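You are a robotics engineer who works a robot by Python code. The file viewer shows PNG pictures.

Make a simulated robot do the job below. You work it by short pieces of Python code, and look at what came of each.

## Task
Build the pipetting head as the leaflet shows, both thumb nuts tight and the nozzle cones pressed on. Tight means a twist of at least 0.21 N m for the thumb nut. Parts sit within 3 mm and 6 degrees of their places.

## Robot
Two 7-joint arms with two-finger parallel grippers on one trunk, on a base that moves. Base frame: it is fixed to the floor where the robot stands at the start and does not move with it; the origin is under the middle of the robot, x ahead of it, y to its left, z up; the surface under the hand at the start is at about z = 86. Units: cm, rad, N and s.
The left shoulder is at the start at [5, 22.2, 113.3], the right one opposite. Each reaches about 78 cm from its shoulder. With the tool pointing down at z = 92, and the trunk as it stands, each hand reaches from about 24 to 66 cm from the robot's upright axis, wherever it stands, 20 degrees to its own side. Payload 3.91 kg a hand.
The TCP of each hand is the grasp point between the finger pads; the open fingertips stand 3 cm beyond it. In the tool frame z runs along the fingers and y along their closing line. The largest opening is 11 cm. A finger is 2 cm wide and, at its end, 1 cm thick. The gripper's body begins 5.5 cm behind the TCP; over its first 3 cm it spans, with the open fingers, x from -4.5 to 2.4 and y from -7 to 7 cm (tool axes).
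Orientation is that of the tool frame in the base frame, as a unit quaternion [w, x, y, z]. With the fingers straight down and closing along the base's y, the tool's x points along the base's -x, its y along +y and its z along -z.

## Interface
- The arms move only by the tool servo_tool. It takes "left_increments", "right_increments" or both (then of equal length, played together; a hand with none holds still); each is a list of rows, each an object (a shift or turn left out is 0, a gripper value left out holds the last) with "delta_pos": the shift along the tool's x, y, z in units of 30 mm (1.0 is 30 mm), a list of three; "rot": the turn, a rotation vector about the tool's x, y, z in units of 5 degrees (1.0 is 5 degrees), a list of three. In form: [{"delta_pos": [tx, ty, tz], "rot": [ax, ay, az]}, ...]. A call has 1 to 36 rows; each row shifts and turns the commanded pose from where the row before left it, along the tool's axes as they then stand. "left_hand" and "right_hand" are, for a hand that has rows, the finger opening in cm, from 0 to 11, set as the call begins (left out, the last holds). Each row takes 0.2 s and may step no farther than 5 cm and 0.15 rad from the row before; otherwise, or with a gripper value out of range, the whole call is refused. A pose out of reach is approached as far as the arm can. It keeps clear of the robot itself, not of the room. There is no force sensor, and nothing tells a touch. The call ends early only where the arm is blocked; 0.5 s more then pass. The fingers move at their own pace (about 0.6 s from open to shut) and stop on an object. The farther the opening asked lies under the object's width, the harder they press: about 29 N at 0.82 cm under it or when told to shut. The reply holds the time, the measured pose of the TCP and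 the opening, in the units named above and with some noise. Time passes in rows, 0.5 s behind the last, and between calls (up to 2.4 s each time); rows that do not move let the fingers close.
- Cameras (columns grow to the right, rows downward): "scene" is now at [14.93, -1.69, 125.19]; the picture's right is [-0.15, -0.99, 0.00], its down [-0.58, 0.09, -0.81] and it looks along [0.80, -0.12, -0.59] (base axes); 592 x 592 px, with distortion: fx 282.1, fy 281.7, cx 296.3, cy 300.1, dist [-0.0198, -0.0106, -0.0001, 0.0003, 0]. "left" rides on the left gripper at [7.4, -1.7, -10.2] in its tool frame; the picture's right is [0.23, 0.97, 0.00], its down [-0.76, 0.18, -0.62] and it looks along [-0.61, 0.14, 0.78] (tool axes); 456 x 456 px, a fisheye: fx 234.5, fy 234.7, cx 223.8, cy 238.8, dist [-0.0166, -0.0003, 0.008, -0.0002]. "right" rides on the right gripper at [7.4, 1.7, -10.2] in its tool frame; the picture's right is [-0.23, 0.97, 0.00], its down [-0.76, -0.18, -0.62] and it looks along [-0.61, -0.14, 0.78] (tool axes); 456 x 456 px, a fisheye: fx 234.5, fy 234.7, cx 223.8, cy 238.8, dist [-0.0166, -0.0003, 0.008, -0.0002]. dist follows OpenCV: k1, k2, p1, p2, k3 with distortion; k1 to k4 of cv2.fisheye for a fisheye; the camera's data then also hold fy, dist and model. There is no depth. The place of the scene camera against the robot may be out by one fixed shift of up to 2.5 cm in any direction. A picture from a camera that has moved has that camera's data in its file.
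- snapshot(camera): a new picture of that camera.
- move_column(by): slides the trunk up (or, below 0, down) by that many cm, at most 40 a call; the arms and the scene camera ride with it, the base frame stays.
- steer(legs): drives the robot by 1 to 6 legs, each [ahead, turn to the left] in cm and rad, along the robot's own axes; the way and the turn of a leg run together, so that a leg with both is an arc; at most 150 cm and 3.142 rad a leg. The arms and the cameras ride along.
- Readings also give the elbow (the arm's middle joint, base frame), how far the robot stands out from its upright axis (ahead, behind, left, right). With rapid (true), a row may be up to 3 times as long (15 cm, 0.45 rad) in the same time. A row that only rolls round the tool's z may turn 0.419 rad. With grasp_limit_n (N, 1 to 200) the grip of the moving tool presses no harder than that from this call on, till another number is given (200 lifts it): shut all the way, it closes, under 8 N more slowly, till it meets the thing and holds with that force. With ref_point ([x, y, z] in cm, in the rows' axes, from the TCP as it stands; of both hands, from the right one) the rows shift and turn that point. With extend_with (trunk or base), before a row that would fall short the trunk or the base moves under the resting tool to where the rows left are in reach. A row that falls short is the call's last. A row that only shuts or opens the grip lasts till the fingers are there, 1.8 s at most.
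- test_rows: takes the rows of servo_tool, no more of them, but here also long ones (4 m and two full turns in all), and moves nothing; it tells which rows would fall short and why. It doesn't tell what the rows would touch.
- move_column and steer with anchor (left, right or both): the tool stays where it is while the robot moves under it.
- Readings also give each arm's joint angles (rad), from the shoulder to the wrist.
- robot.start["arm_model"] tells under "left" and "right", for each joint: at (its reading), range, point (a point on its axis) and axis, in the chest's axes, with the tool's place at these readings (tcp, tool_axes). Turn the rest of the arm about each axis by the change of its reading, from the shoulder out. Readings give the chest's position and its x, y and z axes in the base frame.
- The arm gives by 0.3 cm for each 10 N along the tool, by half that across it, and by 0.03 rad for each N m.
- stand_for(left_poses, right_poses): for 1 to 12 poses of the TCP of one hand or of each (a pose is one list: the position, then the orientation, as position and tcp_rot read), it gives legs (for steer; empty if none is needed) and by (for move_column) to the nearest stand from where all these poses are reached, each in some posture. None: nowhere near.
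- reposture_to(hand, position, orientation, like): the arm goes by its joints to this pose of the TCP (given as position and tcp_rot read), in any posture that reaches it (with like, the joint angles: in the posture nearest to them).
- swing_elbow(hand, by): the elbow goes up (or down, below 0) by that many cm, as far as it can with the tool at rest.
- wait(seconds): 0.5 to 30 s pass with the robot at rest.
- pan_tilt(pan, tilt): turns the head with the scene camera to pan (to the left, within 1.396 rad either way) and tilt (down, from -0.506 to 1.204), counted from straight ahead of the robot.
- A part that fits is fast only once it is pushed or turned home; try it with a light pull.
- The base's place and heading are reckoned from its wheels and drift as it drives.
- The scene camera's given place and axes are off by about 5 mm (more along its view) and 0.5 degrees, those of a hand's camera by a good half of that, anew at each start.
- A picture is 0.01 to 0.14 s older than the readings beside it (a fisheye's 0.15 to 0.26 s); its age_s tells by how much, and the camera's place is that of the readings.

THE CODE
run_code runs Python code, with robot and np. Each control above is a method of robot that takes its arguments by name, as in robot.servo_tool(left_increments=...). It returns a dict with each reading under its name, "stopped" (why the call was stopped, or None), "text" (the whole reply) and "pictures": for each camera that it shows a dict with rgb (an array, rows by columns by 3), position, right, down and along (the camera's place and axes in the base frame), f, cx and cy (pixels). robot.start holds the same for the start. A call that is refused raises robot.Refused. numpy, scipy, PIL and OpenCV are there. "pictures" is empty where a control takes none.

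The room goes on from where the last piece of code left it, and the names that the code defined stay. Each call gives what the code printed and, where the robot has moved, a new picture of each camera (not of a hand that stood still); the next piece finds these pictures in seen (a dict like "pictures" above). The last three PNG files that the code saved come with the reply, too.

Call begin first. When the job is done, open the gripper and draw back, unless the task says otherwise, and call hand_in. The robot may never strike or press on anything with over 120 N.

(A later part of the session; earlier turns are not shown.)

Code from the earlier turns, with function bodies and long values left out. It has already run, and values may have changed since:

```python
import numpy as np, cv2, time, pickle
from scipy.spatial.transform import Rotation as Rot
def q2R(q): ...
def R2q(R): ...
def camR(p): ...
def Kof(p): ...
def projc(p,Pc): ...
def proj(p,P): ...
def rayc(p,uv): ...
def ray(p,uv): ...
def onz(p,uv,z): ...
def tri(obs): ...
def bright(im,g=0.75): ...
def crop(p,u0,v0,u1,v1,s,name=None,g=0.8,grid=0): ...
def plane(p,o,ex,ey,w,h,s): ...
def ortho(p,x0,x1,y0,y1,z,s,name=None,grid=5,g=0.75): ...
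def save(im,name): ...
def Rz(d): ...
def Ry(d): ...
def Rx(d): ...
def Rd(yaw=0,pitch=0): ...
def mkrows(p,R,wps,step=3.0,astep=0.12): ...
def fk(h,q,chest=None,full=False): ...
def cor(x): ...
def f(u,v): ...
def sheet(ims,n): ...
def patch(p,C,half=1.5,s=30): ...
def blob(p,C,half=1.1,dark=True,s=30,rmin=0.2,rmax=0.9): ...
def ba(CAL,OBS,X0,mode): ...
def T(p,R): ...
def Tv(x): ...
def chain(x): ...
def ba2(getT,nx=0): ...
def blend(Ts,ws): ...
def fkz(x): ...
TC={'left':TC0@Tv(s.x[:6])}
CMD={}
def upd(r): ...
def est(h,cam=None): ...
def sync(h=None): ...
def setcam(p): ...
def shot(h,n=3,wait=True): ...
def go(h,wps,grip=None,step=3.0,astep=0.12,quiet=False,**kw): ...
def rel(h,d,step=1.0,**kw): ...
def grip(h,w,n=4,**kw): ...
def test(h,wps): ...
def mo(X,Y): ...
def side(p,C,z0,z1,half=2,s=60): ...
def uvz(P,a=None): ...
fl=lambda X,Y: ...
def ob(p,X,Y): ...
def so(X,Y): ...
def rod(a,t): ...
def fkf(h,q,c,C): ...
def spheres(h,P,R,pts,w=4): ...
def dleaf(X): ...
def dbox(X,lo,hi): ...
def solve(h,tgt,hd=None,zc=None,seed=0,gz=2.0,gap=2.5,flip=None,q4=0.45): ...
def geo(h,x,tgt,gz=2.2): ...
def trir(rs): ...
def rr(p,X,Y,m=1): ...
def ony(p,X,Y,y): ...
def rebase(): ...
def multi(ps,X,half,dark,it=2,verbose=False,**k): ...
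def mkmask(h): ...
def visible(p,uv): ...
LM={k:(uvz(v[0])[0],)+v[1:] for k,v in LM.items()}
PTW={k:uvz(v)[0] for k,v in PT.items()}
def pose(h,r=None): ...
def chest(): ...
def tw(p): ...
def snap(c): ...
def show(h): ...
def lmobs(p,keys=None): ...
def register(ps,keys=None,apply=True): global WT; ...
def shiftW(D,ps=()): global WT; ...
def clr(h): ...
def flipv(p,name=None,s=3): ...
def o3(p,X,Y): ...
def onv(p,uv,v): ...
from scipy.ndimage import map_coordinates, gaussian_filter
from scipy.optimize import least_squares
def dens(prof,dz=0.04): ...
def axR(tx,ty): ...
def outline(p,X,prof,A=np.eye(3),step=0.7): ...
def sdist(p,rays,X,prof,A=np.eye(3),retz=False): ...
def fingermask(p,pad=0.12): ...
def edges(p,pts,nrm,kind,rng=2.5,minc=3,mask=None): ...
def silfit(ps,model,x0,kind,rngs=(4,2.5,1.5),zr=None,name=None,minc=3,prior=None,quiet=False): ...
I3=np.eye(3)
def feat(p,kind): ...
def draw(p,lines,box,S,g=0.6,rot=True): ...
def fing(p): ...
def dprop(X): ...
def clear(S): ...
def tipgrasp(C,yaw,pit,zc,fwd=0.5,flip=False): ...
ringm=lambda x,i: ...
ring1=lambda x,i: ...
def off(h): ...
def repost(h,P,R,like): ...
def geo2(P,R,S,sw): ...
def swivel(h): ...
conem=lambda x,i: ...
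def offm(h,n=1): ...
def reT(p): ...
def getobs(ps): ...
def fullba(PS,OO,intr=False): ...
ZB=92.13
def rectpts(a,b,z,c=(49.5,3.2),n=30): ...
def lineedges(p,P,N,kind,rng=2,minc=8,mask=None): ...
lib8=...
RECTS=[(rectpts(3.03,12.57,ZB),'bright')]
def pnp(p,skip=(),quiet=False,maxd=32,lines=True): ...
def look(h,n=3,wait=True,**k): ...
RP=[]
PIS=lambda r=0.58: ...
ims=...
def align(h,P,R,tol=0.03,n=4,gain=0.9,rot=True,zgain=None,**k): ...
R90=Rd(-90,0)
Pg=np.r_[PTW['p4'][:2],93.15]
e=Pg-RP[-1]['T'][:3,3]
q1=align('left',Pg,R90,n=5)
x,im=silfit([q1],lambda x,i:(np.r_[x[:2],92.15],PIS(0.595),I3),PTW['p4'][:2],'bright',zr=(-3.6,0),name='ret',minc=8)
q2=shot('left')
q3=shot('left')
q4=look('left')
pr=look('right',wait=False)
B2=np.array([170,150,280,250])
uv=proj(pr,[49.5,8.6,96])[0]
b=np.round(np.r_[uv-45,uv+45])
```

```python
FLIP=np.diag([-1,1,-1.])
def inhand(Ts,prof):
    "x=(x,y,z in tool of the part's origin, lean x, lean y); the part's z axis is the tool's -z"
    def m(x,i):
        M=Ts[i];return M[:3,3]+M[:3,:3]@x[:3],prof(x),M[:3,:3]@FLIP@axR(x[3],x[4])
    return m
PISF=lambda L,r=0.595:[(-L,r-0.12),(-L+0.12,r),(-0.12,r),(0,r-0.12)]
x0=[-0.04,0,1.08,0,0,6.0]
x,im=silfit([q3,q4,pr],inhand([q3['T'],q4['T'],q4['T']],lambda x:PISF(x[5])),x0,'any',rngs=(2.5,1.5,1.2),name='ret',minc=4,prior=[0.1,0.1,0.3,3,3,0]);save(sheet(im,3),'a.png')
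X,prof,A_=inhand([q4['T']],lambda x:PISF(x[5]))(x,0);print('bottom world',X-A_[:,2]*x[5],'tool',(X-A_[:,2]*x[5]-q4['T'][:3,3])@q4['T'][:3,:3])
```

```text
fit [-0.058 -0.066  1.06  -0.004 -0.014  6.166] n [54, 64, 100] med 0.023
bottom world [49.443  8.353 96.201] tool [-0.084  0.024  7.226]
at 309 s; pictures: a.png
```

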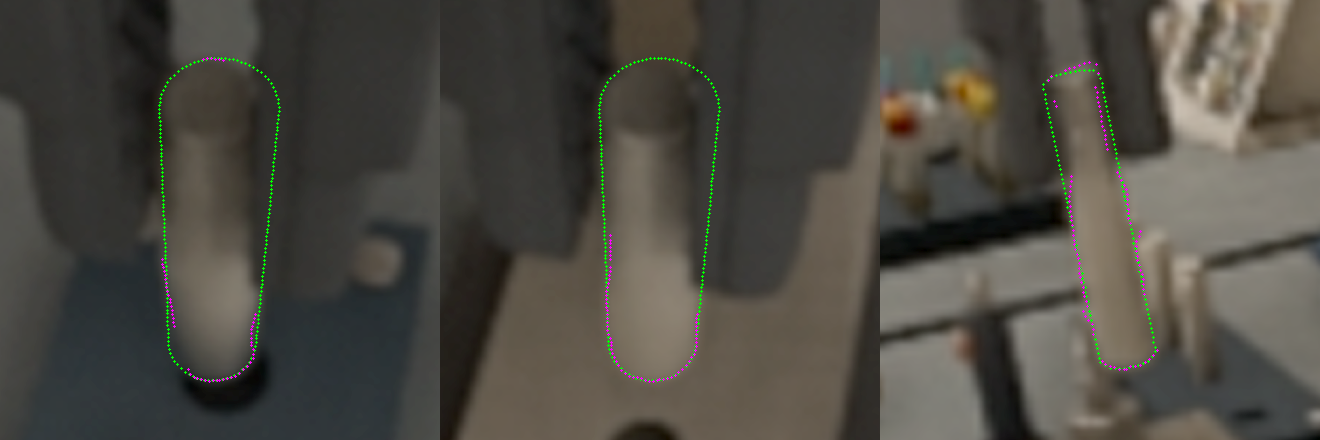

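```python
def alignpt(h,tip,target,tol=0.025,n=5,gain=0.85,ztol=0.08,**k):
    "bring the point tip (tool axes) onto target"
    for i in range(n+1):
        p=look(h,quiet=True,**k);e=np.array(target)-(p['T']@np.r_[tip,1])[:3]
        print('  e',e.round(3),'tilt',np.degrees(p['T'][:2,2]).round(2),'pnp d',(p['T']-p['T0'])[:3,3].round(2))
        if (np.hypot(*e[:2])<tol and abs(e[2])<ztol) or i==n:break
        rel(h,e*gain,step=0.3,quiet=True)
    return p
tip=np.array([-0.07,0.015,7.22]);H=[LM['h%d'%i][0].copy() for i in(1,2,3,4)]
e=H[0]+[0,0,0.6]-(q4['T']@np.r_[tip,1])[:3];rel('left',e,step=0.8,quiet=True)
q5=alignpt('left',tip,H[0]+[0,0,0.3],skip=['h1']);pr=look('right',wait=False)
def circ(C,r,A=I3):
    th=np.linspace(0,2*np.pi,49);return np.array(C)+np.c_[r*np.cos(th),r*np.sin(th),0*th]@A.T
def zoom(p,C,lines=(),h=25,px=500,g=0.7):
    uv=proj(p,C)[0];b=np.round(np.r_[uv-h,uv+h]);return draw(p,lines,b,px/(2*h),g=g)
b_=(q5['T']@np.r_[tip,1])[:3];L=[(circ(b_,0.48),(0,255,0)),(circ(H[0],0.6),(255,0,0))]
save(np.hstack([zoom(q5,H[0]),zoom(q5,H[0],L),zoom(pr,H[0]+[0,0,0.5],h=18),zoom(pr,H[0]+[0,0,0.5],L,h=18)]),'a.png')
```

```text
e [ 0.052 -0.069 -0.104] tilt [-0.14  0.02] pnp d [-0.01  0.06 -0.06]
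  e [-0.051 -0.1   -0.004] tilt [-0.1   0.04] pnp d [ 0.04  0.08 -0.07]
  e [0.029 0.013 0.001] tilt [-0.1   0.03] pnp d [-0.04  0.06 -0.04]
  e [-0.071 -0.004  0.019] tilt [-0.09  0.04] pnp d [ 0.01  0.05 -0.03]
  e [ 0.023  0.014 -0.087] tilt [-0.18  0.05] pnp d [ 0.03  0.02 -0.06]
  e [0.025 0.014 0.016] tilt [-0.16  0.01] pnp d [ 0.02  0.06 -0.04]
 pnp right ['h3', 'h4', 's2', 's4'] 60 d [ 0.018 -0.039  0.011] sd [0.018 0.021 0.041] med 0.33 tcp [ 47.689 -13.114 104.178]
at 316 s; pictures: scene, left, a.png
```

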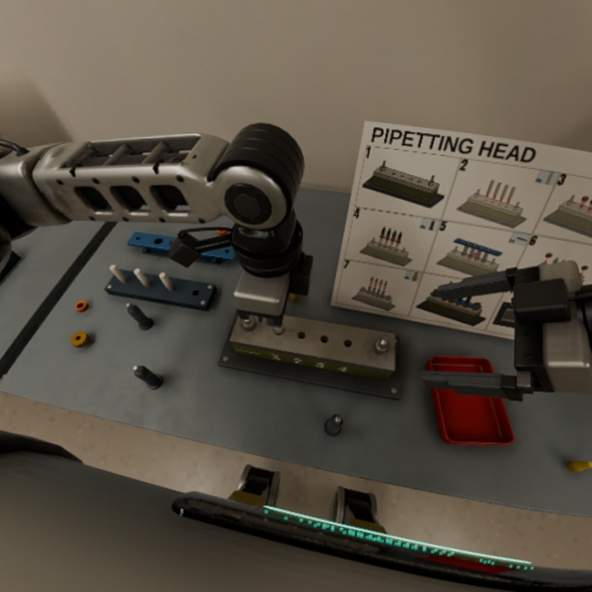

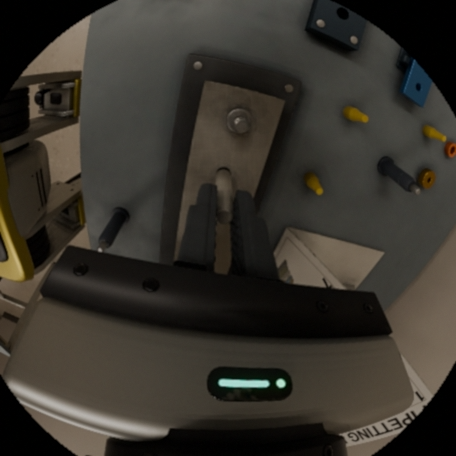

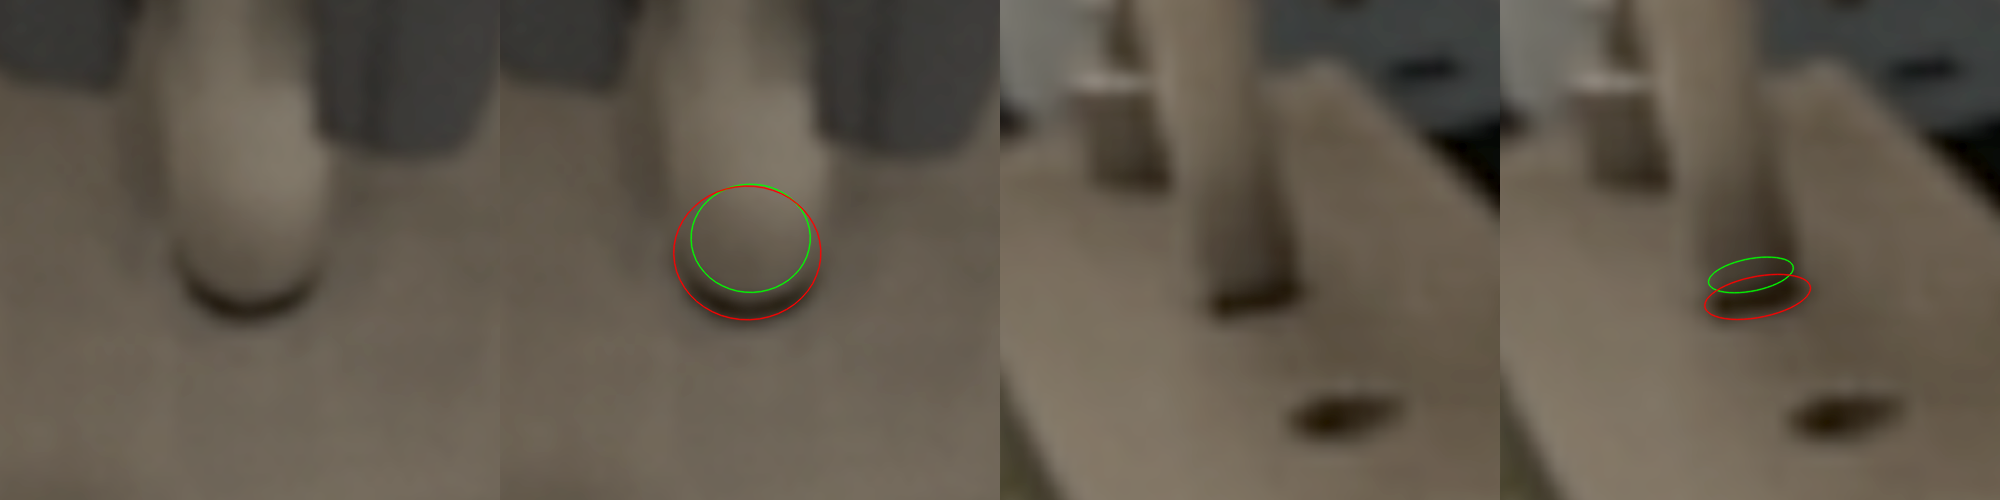

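```python
def slip(p,p0,box=(205,165,245,232)):
    "shift (px) of the held part in the hand's picture"
    a=p0['rgb'].astype(np.float32).mean(2);b=p['rgb'].astype(np.float32).mean(2)
    return np.abs(a-b)[box[1]:box[3],box[0]:box[2]].mean()
def down(h,dz,tip,step=0.12,**k):
    rel(h,[0,0,-dz],step=step,quiet=True);p=look(h,quiet=True,**k)
    print('  tip',(p['T']@np.r_[tip,1])[:3].round(3),'tcp-cmd',(p['T'][:3,3]-CMD[h][0]).round(3),'tilt',np.degrees(p['T'][:2,2]).round(2),'w',p['w']);return p
print((q5['T'][:3,3]-CMD['left'][0]).round(3))
q6=down('left',0.8,tip,skip=['h1']);pr=look('right',wait=False,quiet=True)
save(np.hstack([draw(q5,[],B2,5),draw(q6,[],B2,5),zoom(pr,H[0]+[0,0,2.5],h=36)]),'a.png')
```

```text
[-0.071 -0.064  0.06 ]
  tip [49.453  8.58  91.685] tcp-cmd [-0.126 -0.089  0.12 ] tilt [0.1  0.05] w 1.09
at 318 s; pictures: scene, left, a.png
```

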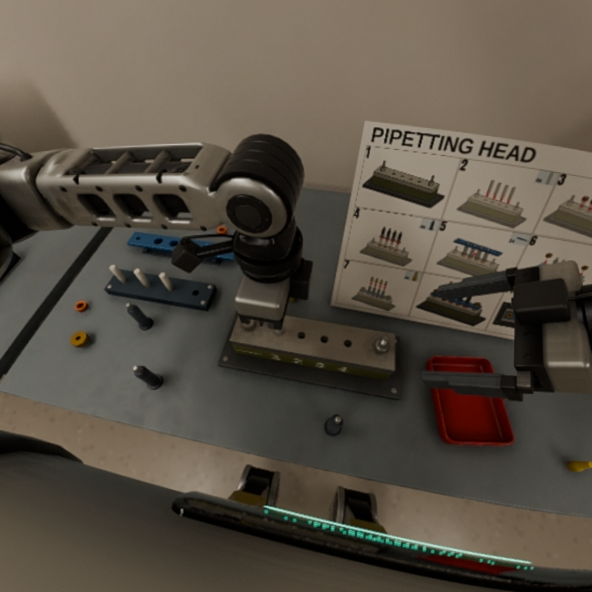

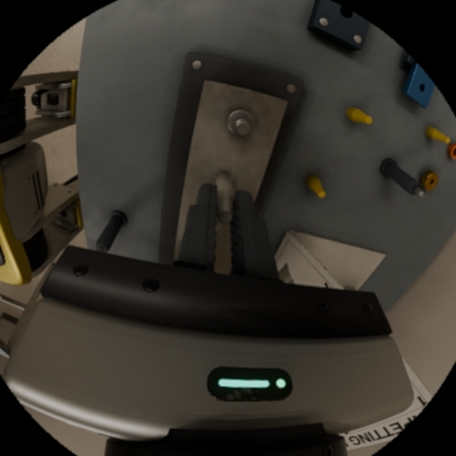

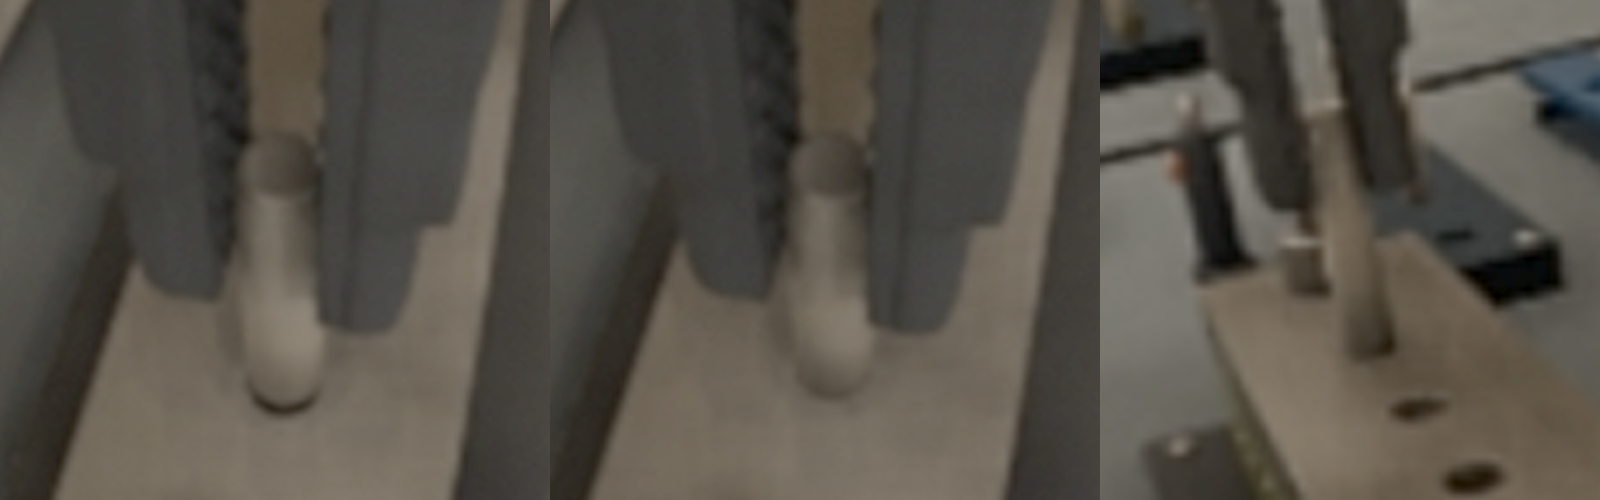

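```python
def axprof(p,zs,x=0.0):
    P=np.c_[x+0*zs,0*zs,zs];v=0
    for dy in(-0.15,0,0.15):
        uv=projc(p,((P+[0,dy,0])-TC[p['h']][:3,3])@TC[p['h']][:3,:3]);v=v+map_coordinates(p['rgb'].astype(float).mean(2),[uv[:,1],uv[:,0]],order=3)
    return v/3
def edgez(p,z0,z1,x,sign=1):
    zs=np.arange(z0,z1,0.01);g=sign*np.gradient(gaussian_filter(axprof(p,zs,x),4));w=np.clip(g-0.6*g.max(),0,None);return (w*zs).sum()/w.sum()
print(edgez(q5,0.2,1.8,0.5),edgez(q6,0.2,1.8,0.5))
Q=[]
for i in range(8):
    q=down('left',0.35,tip,skip=['h1']);Q.append(q);ez=edgez(q,0.2,1.8,0.5);print('   top',ez)
    if q['T'][2,3]-CMD['left'][0][2]>0.3 or ez<edgez(q5,0.2,1.8,0.5)-0.12:break
pr=look('right',wait=False,quiet=True)
save(np.hstack([draw(q5,[],B2,5),draw(q,[],B2,5),zoom(pr,H[0]+[0,0,2.5],h=36)]),'a.png')
```

```text
0.8667428735049809 0.8658876039259741
  tip [49.453  8.638 91.223] tcp-cmd [-0.095 -0.024  0.008] tilt [-0.14 -0.01] w 1.09
   top 0.8654024501289107
  tip [49.455  8.623 90.875] tcp-cmd [-0.126 -0.046  0.011] tilt [0.13 0.05] w 1.09
   top 0.8671327379785385
  tip [49.451  8.597 90.601] tcp-cmd [-0.098 -0.072  0.087] tilt [-0.12  0.05] w 1.09
   top 0.8728586620790334
  tip [49.459  8.598 90.573] tcp-cmd [-0.105 -0.055  0.408] tilt [-0.02 -0.08] w 1.09
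   top 0.8675639897614112
at 324 s; pictures: scene, left, a.png
```

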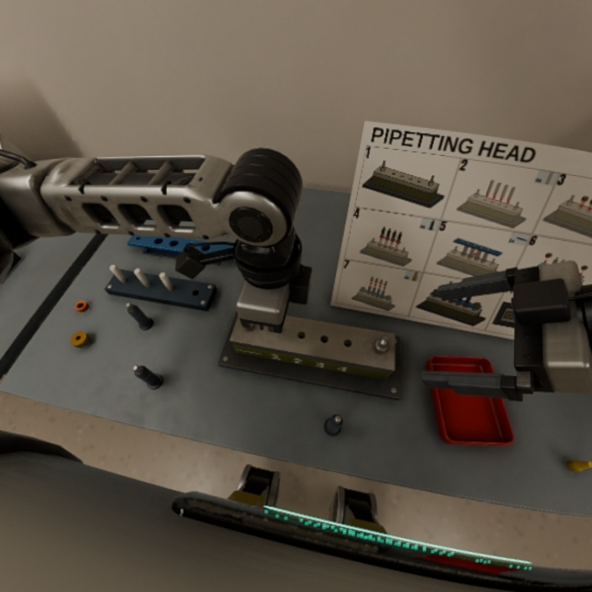

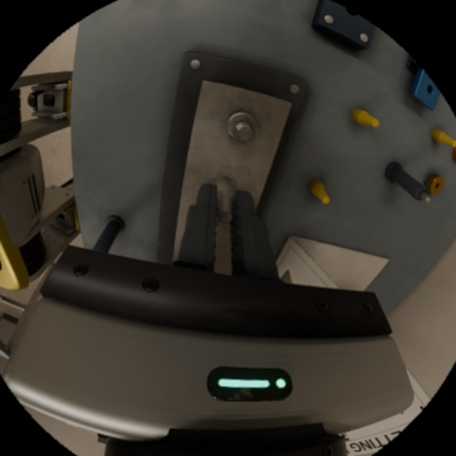

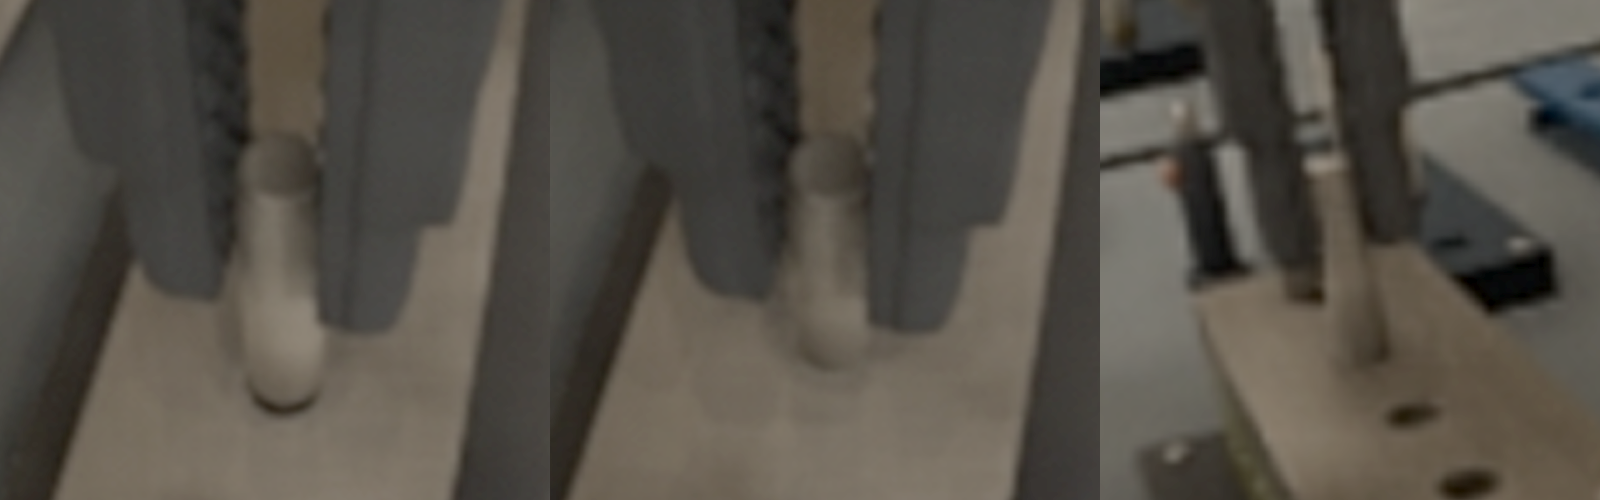

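```python
q=down('left',0.3,tip,skip=['h1']);print('   top',edgez(q,0.2,1.8,0.5))
q=down('left',-0.62,tip,skip=['h1'])
grip('left',3.0,n=4)
rel('left',[0,0,4],step=0.8,quiet=True);q=look('left',skip=['h1']);pr=look('right',wait=False)
x,im=silfit([q,pr],lambda x,i:(x[:3],PIS(0.595),axR(x[3],x[4])),np.r_[H[0][:2],96.75,0,0],'any',zr=(-3.8,0),name='ret',minc=3,rngs=(2,1.5),prior=[0,0,0,1,1]);save(sheet(im,2),'a.png')
```

```text
tip [49.486  8.583 90.529] tcp-cmd [-0.094 -0.061  0.664] tilt [ 0.11 -0.15] w 1.09
   top 0.8306106187533198
  tip [49.46   8.626 90.544] tcp-cmd [-0.103 -0.022  0.059] tilt [-0.02 -0.12] w 1.09
width 3.0
 pnp left ['h2', 'h3', 'h4', 's1', 's3', 'r1', 'r3'] 33 d [ 0.014  0.065 -0.014] sd [0.017 0.015 0.016] med 0.30 tcp [ 49.461   8.612 101.768]
 pnp right ['h3', 'h4', 's2', 's4'] 59 d [ 0.022 -0.029  0.015] sd [0.017 0.021 0.041] med 0.35 tcp [ 47.687 -13.11  104.173]
fit [49.448  8.692 96.755 -0.006  0.02 ] n [84, 70] med 0.017
at 330 s; pictures: scene, left, a.png
```

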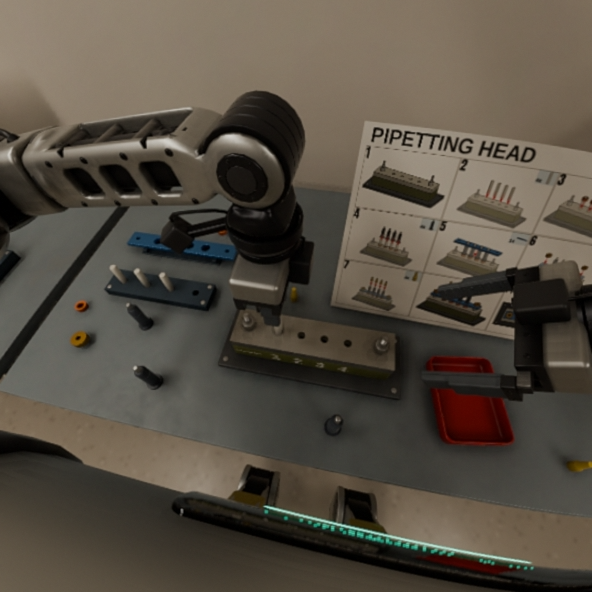

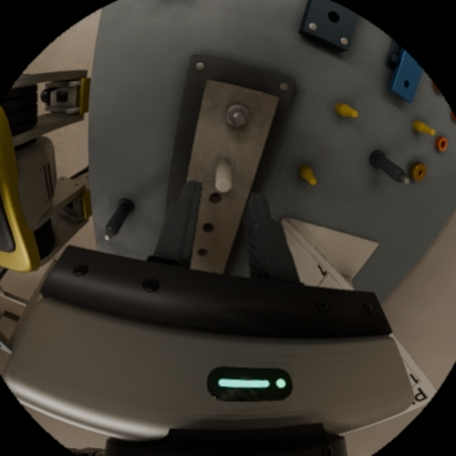

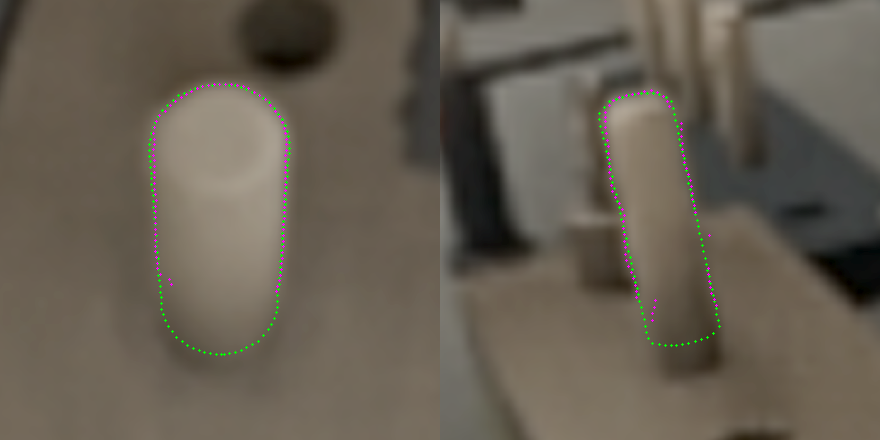

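```python
def move(h,P,R=None,step=2.0,o=None):
    go(h,[(np.array(P,float)-(OFF[h] if o is None else o),R)],step=step,quiet=True)
OFF={'left':np.array([-0.08,-0.1,0.08]),'right':np.zeros(3)}
def pickpiston(k):
    X=PTW[k].copy();X[2]=92.15
    go('left',[(np.r_[CMD['left'][0][:2],102.5],R90),(np.r_[X[:2],102.5],R90),(np.r_[X[:2],96.5]-OFF['left'],R90)],step=2.5,quiet=True,grip=3.0)
    for zt,st in((93.15,0.7),(93.15,0.3),(93.15,0.3),(None,0)):
        q=look('left',quiet=True)
        x=silfit([q],lambda x,i:(np.r_[x[:2],92.15],PIS(0.595),I3),X[:2],'bright',zr=(-3.6,0),minc=6,quiet=True,rngs=(3,1.5))
        e=np.r_[x,93.15]-q['T'][:3,3];print('  pick e',e.round(3))
        if zt is None or(np.abs(e[:2]).max()<0.05 and abs(e[2])<0.15):break
        rel('left',e*(1 if st>0.5 else 0.8),step=st,quiet=True)
    t=(np.r_[x,92.15]-q['T'][:3,3])@q['T'][:3,:3];print('  top in tool',t)
    grip('left',0,n=8,grasp_limit_n=15)
    rel('left',[0,0,3.0],step=0.3,quiet=True);q3=shot('left')
    rel('left',[0,0,9.0],step=1.8,quiet=True)
    return t,q3
def overhole(j,t,q3):
    go('left',[([49.5,H[j][1],105.2],R90),([49.5,H[j][1],102.5]-OFF['left'],R90)],step=2.0,quiet=True)
    sk=['h%d'%(i+1) for i in range(j)]
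    q4=look('left',skip=sk);pr=look('right',wait=False,skip=sk)
    x,im=silfit([q3,q4,pr],inhand([q3['T'],q4['T'],q4['T']],lambda x:PISF(6.17)),[t[0],0,t[2],0,0],'any',rngs=(2.5,1.5,1.2),name='ret',minc=4,prior=[0.3,0.6,0.3,5,5])
    X,prof,A_=inhand([q4['T']],lambda x:PISF(6.17))(x,0);tip=(X-A_[:,2]*6.17-q4['T'][:3,3])@q4['T'][:3,:3];print('  tip',tip)
    sk.append('h%d'%(j+1))
    rel('left',H[j]+[0,0,0.6]-(q4['T']@np.r_[tip,1])[:3],step=0.8,quiet=True)
    q5=alignpt('left',tip,H[j]+[0,0,0.3],skip=sk,tol=0.04,ztol=0.12);pr=look('right',wait=False,quiet=True,skip=sk)
    b_=(q5['T']@np.r_[tip,1])[:3];L=[(circ(b_,0.48),(0,255,0)),(circ(H[j],0.6),(255,0,0))]
    save(np.vstack([np.hstack(im+[im[0]*0]),np.hstack([zoom(q5,H[j],px=440),zoom(q5,H[j],L,px=440),zoom(pr,H[j]+[0,0,0.5],h=20,px=440),zoom(pr,H[j]+[0,0,0.5],L,h=20,px=440)])]),'a.png')
    return tip,q5,sk
t,q3=pickpiston('p3');tip,q5,sk=overhole(1,t,q3)
```

```text
pick e [ 0.035  0.002 -3.142]
  pick e [-0.104  0.074 -0.027]
  pick e [ 0.022  0.    -0.013]
  top in tool [0.002 0.023 1.013]
width 1.09
 pnp left ['h2', 's1', 's3'] 43 d [ 0.009  0.102 -0.012] sd [0.019 0.016 0.027] med 0.30 tcp [ 49.55    5.183 102.617]
 pnp right ['h3', 'h4', 's2', 's4'] 56 d [ 0.005 -0.039 -0.041] sd [0.018 0.021 0.041] med 0.39 tcp [ 47.669 -13.108 104.162]
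fit [-0.034 -0.04   1.06  -0.003 -0.01 ] n [51, 54, 118] med 0.026
  tip [-0.054  0.024  7.229]
  e [ 0.069  0.057 -0.221] tilt [-0.  -0.1] pnp d [ 0.    0.09 -0.04]
  e [ 0.058  0.052 -0.064] tilt [-0.07 -0.08] pnp d [ 0.01  0.09 -0.02]
  e [0.062 0.052 0.035] tilt [-0.03 -0.1 ] pnp d [ 0.03  0.1  -0.05]
  e [-0.041  0.031  0.043] tilt [-0.04 -0.08] pnp d [ 0.05  0.06 -0.02]
  e [-0.048  0.025 -0.055] tilt [ 0.04 -0.18] pnp d [-0.02  0.12 -0.02]
  e [-0.023 -0.069  0.053] tilt [-0.02 -0.16] pnp d [-0.01  0.09 -0.07]
at 355 s; pictures: scene, left, a.png
```

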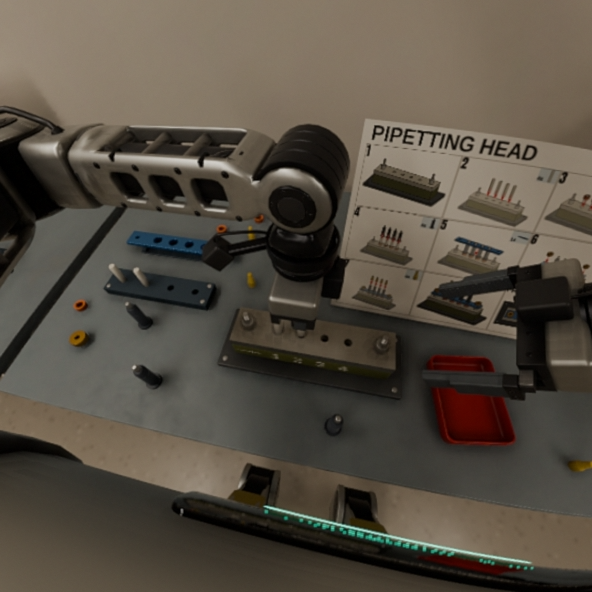

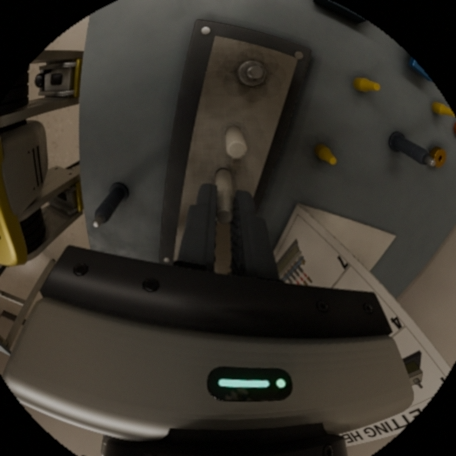

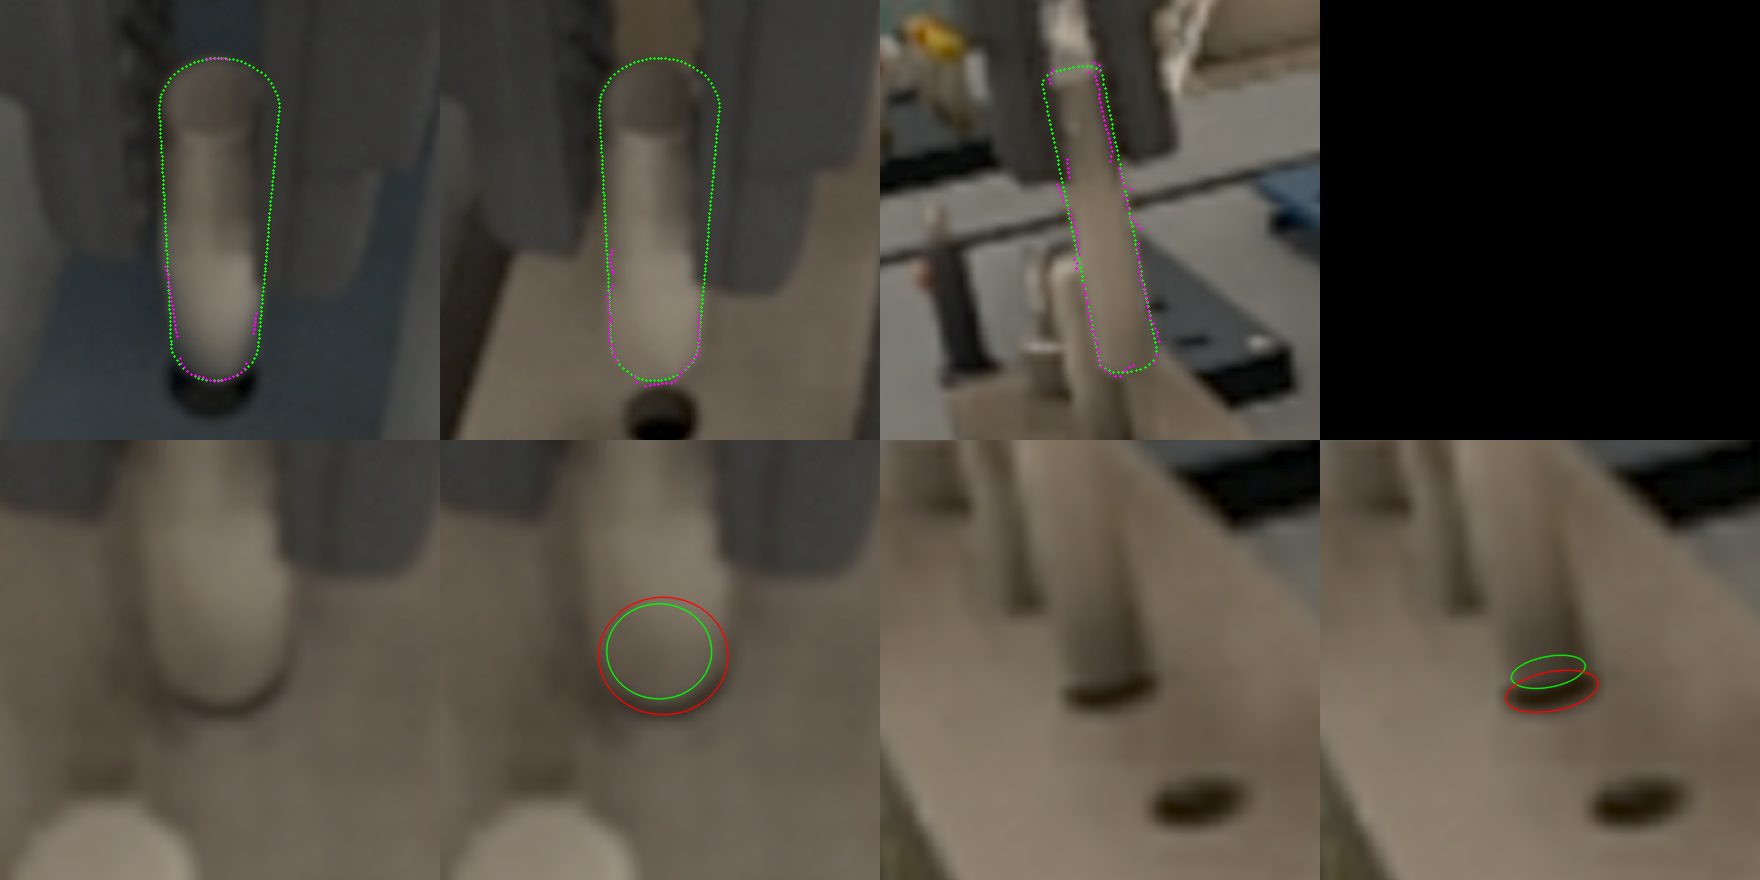

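```python
def insertpiston(j,tip,q5,sk):
    e=H[j]-(q5['T']@np.r_[tip,1])[:3];o0=q5['T'][2,3]-CMD['left'][0][2];ez0=edgez(q5,0.2,1.8,0.5)
    rel('left',[e[0]*0.5,e[1]*0.5,-0.05],quiet=True)
    q=down('left',-e[2]+0.4,tip,skip=sk);z=(q['T']@np.r_[tip,1])[2];print('  slip',edgez(q,0.2,1.8,0.5)-ez0)
    if z>ZB-0.22 or abs(edgez(q,0.2,1.8,0.5)-ez0)>0.1:
        rel('left',[0,0,0.7],step=0.3,quiet=True);print('NOT IN');return False
    q=down('left',z-90.56+0.4,tip,step=0.2,skip=sk);print('  slip',edgez(q,0.2,1.8,0.5)-ez0)
    z=(q['T']@np.r_[tip,1])[2]
    if z>90.75: print('NOT HOME');return False
    rel('left',[0,0,q['T'][2,3]-CMD['left'][0][2]-0.1],step=0.2,quiet=True)
    grip('left',3.0,n=4)
    rel('left',[0,0,4],step=0.8,quiet=True);q=look('left',skip=sk);pr=look('right',wait=False,skip=sk)
    x,im=silfit([q,pr],lambda x,i:(x[:3],PIS(0.595),axR(x[3],x[4])),np.r_[H[j][:2],96.75,0,0],'any',zr=(-3.8,0),name='ret',minc=3,rngs=(2,1.5),prior=[0,0,0,1,1]);save(sheet(im,2),'b.png')
    return True
ok=insertpiston(1,tip,q5,sk)
if ok:
    t,q3=pickpiston('p2');tip,q5,sk=overhole(2,t,q3)
```

```text
tip [49.54   5.025 91.718] tcp-cmd [-0.066 -0.054  0.102] tilt [-0.02 -0.17] w 1.09
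  slip -0.003259093355384768
  tip [49.541  5.014 90.576] tcp-cmd [-0.072 -0.065  0.518] tilt [ 0.03 -0.16] w 1.09
  slip -0.003040989574597197
width 3.01
 pnp left ['h3', 'h4', 's1', 's3'] 41 d [-0.035 -0.006 -0.008] sd [0.019 0.015 0.018] med 0.36 tcp [ 49.45    5.164 101.907]
 pnp right ['h3', 'h4', 's2', 's4'] 55 d [ 0.015 -0.05  -0.019] sd [0.018 0.021 0.041] med 0.33 tcp [ 47.676 -13.111 104.162]
fit [49.476  5.034 96.77  -0.001  0.035] n [84, 76] med 0.015
  pick e [-0.104 -0.064 -3.389]
  pick e [ 0.183  0.026 -0.014]
  pick e [-0.032  0.026  0.016]
  top in tool [ 0.025 -0.032  0.984]
width 1.07
 pnp left ['h3', 's3'] 51 d [-0.001  0.043 -0.031] sd [0.02  0.015 0.023] med 0.28 tcp [ 49.614   1.494 102.427]
 pnp right ['h3', 'h4', 's2', 's4'] 47 d [-0.004 -0.007 -0.01 ] sd [0.018 0.022 0.043] med 0.48 tcp [ 47.677 -13.091 104.157]
fit [-0.013 -0.036  1.015  0.001 -0.007] n [54, 64, 118] med 0.023
  tip [-0.009  0.008  7.185]
  e [ 0.126 -0.154 -0.273] tilt [-0.1   0.06] pnp d [ 0.01  0.05 -0.02]
  e [-0.057  0.085 -0.097] tilt [-0.06  0.06] pnp d [-0.01  0.12 -0.01]
  e [ 0.022 -0.055 -0.102] tilt [-0.07  0.06] pnp d [-0.03  0.08 -0.02]
  e [ 0.025 -0.047  0.025] tilt [-0.07  0.1 ] pnp d [-0.03  0.03  0.05]
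  e [-0.096  0.027  0.03 ] tilt [-0.08  0.13] pnp d [-0.04 -0.01  0.08]
  e [ 0.006  0.049 -0.076] tilt [-0.09  0.08] pnp d [-0.03  0.05  0.05]
at 389 s; pictures: scene, left, b.png, a.png
```

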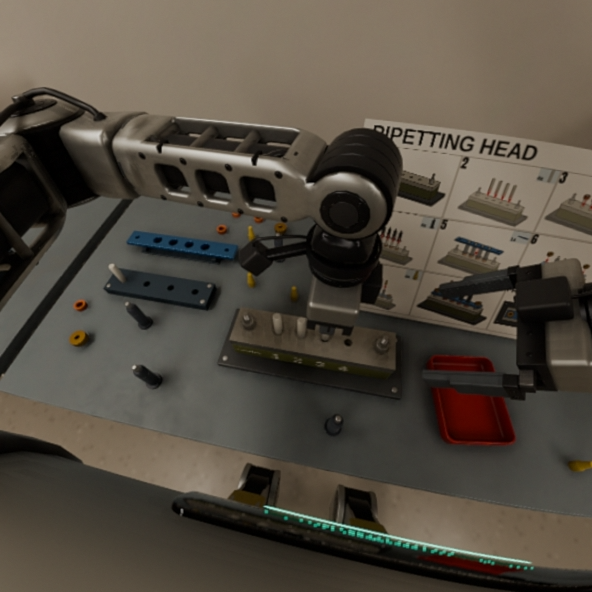

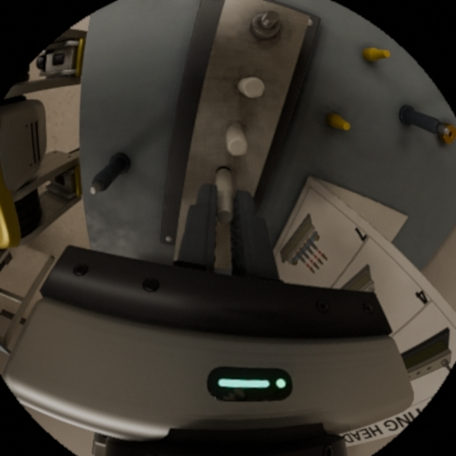

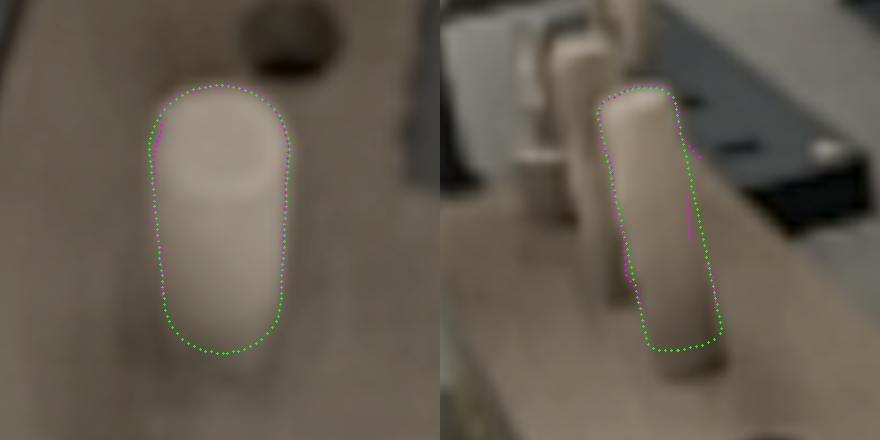

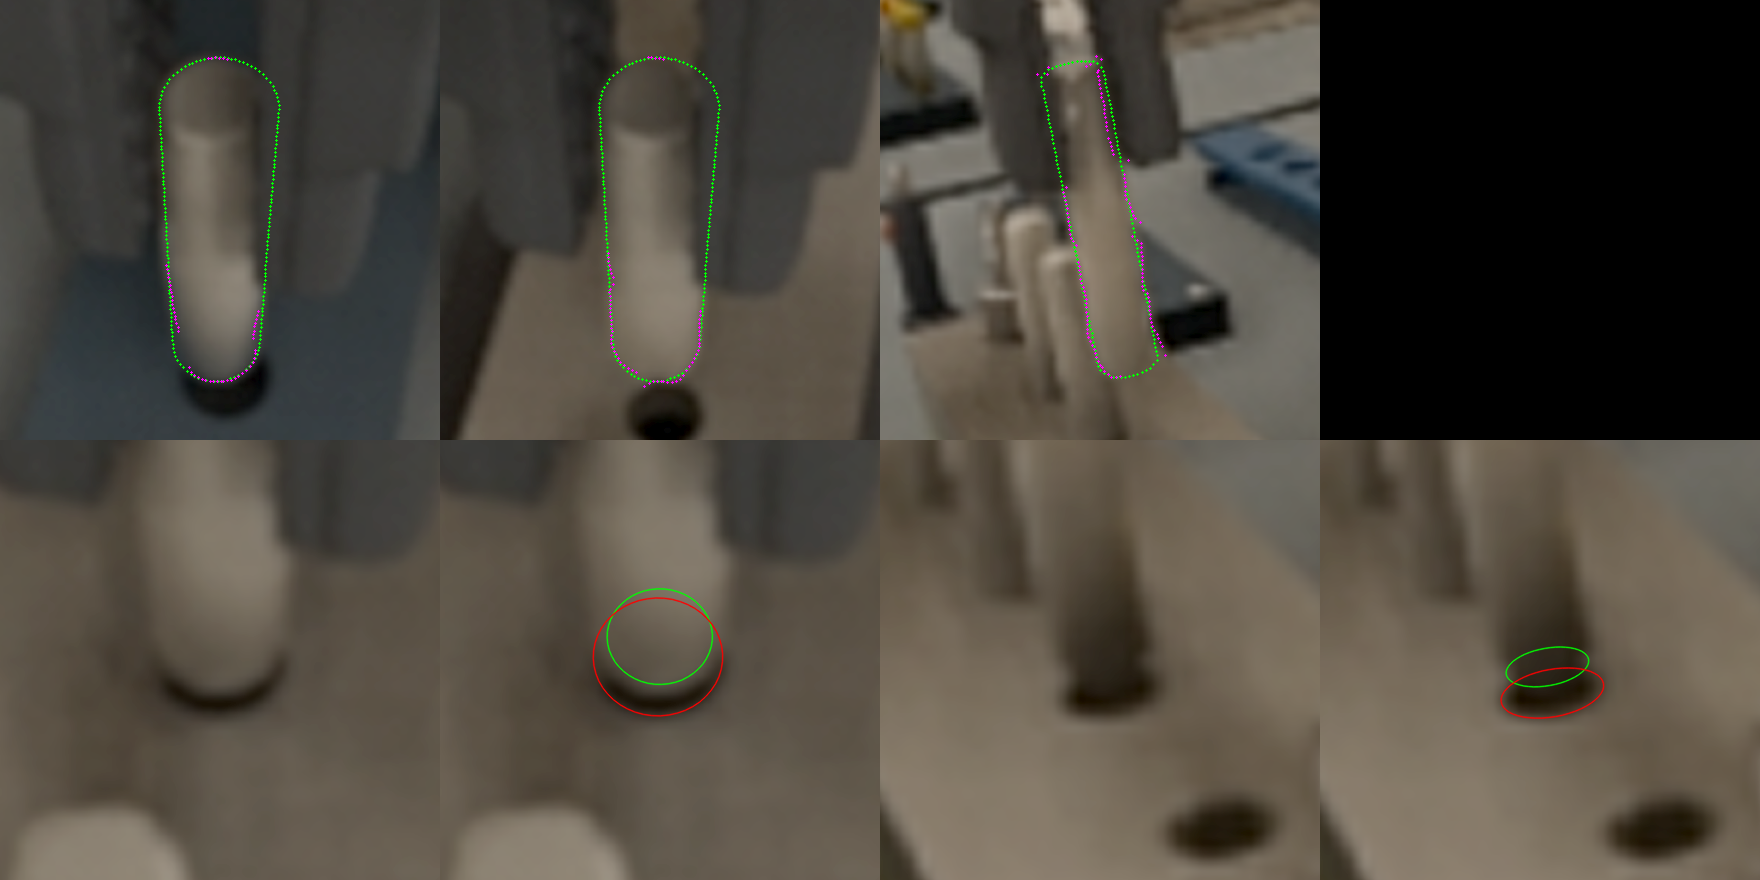

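```python
ok=insertpiston(2,tip,q5,sk)
if ok:
    t,q3=pickpiston('p1');tip,q5,sk=overhole(3,t,q3);show('left')
```

```text
tip [49.462  1.271 91.684] tcp-cmd [-0.024 -0.035  0.146] tilt [-0.07  0.08] w 1.07
  slip -0.007858933308599436
  tip [49.445  1.297 90.519] tcp-cmd [-0.082 -0.012  0.504] tilt [0.26 0.1 ] w 1.07
  slip -0.00699292351171743
width 2.98
 pnp left ['h4', 's3'] 44 d [ 0.008  0.055 -0.012] sd [0.023 0.016 0.021] med 0.28 tcp [ 49.453   1.219 101.843]
 pnp right ['h4', 's2', 's4'] 50 d [-0.006 -0.017 -0.008] sd [0.018 0.021 0.042] med 0.43 tcp [ 47.679 -13.097 104.165]
fit [49.454  1.37  96.761  0.002  0.002] n [86, 83] med 0.013
  pick e [-0.068 -0.363 -3.469]
  pick e [-0.018  0.289 -0.081]
  pick e [-0.056  0.053  0.119]
  pick e [-0.049 -0.021  0.036]
  top in tool [-0.02  -0.049  0.964]
width 1.09
 pnp left ['h4', 's2'] 46 d [0.016 0.008 0.01 ] sd [0.025 0.016 0.03 ] med 0.23 tcp [ 49.541  -2.094 102.53 ]
 pnp right ['h4', 's2', 's4'] 46 d [-0.012 -0.027 -0.033] sd [0.018 0.021 0.043] med 0.49 tcp [ 47.687 -13.097 104.16 ]
fit [-0.018 -0.033  0.968 -0.006 -0.005] n [51, 63, 150] med 0.027
  tip [-0.054 -0.004  7.138]
  e [ 0.072  0.039 -0.372] tilt [-0.01  0.03] pnp d [-0.03 -0.   -0.08]
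  e [-0.032 -0.01  -0.01 ] tilt [-0.02 -0.02] pnp d [-0.01  0.03 -0.06]
left [49.53 -2.12 99.63] ypr [-90.   0.   0.] w 1.09 q [1.405, 0.248, -1.527, 1.993, 1.426, -1.637, 0.171] elb [ 53.  27. 117.] zc 121.78
at 422 s; pictures: scene, left, b.png, a.png
```

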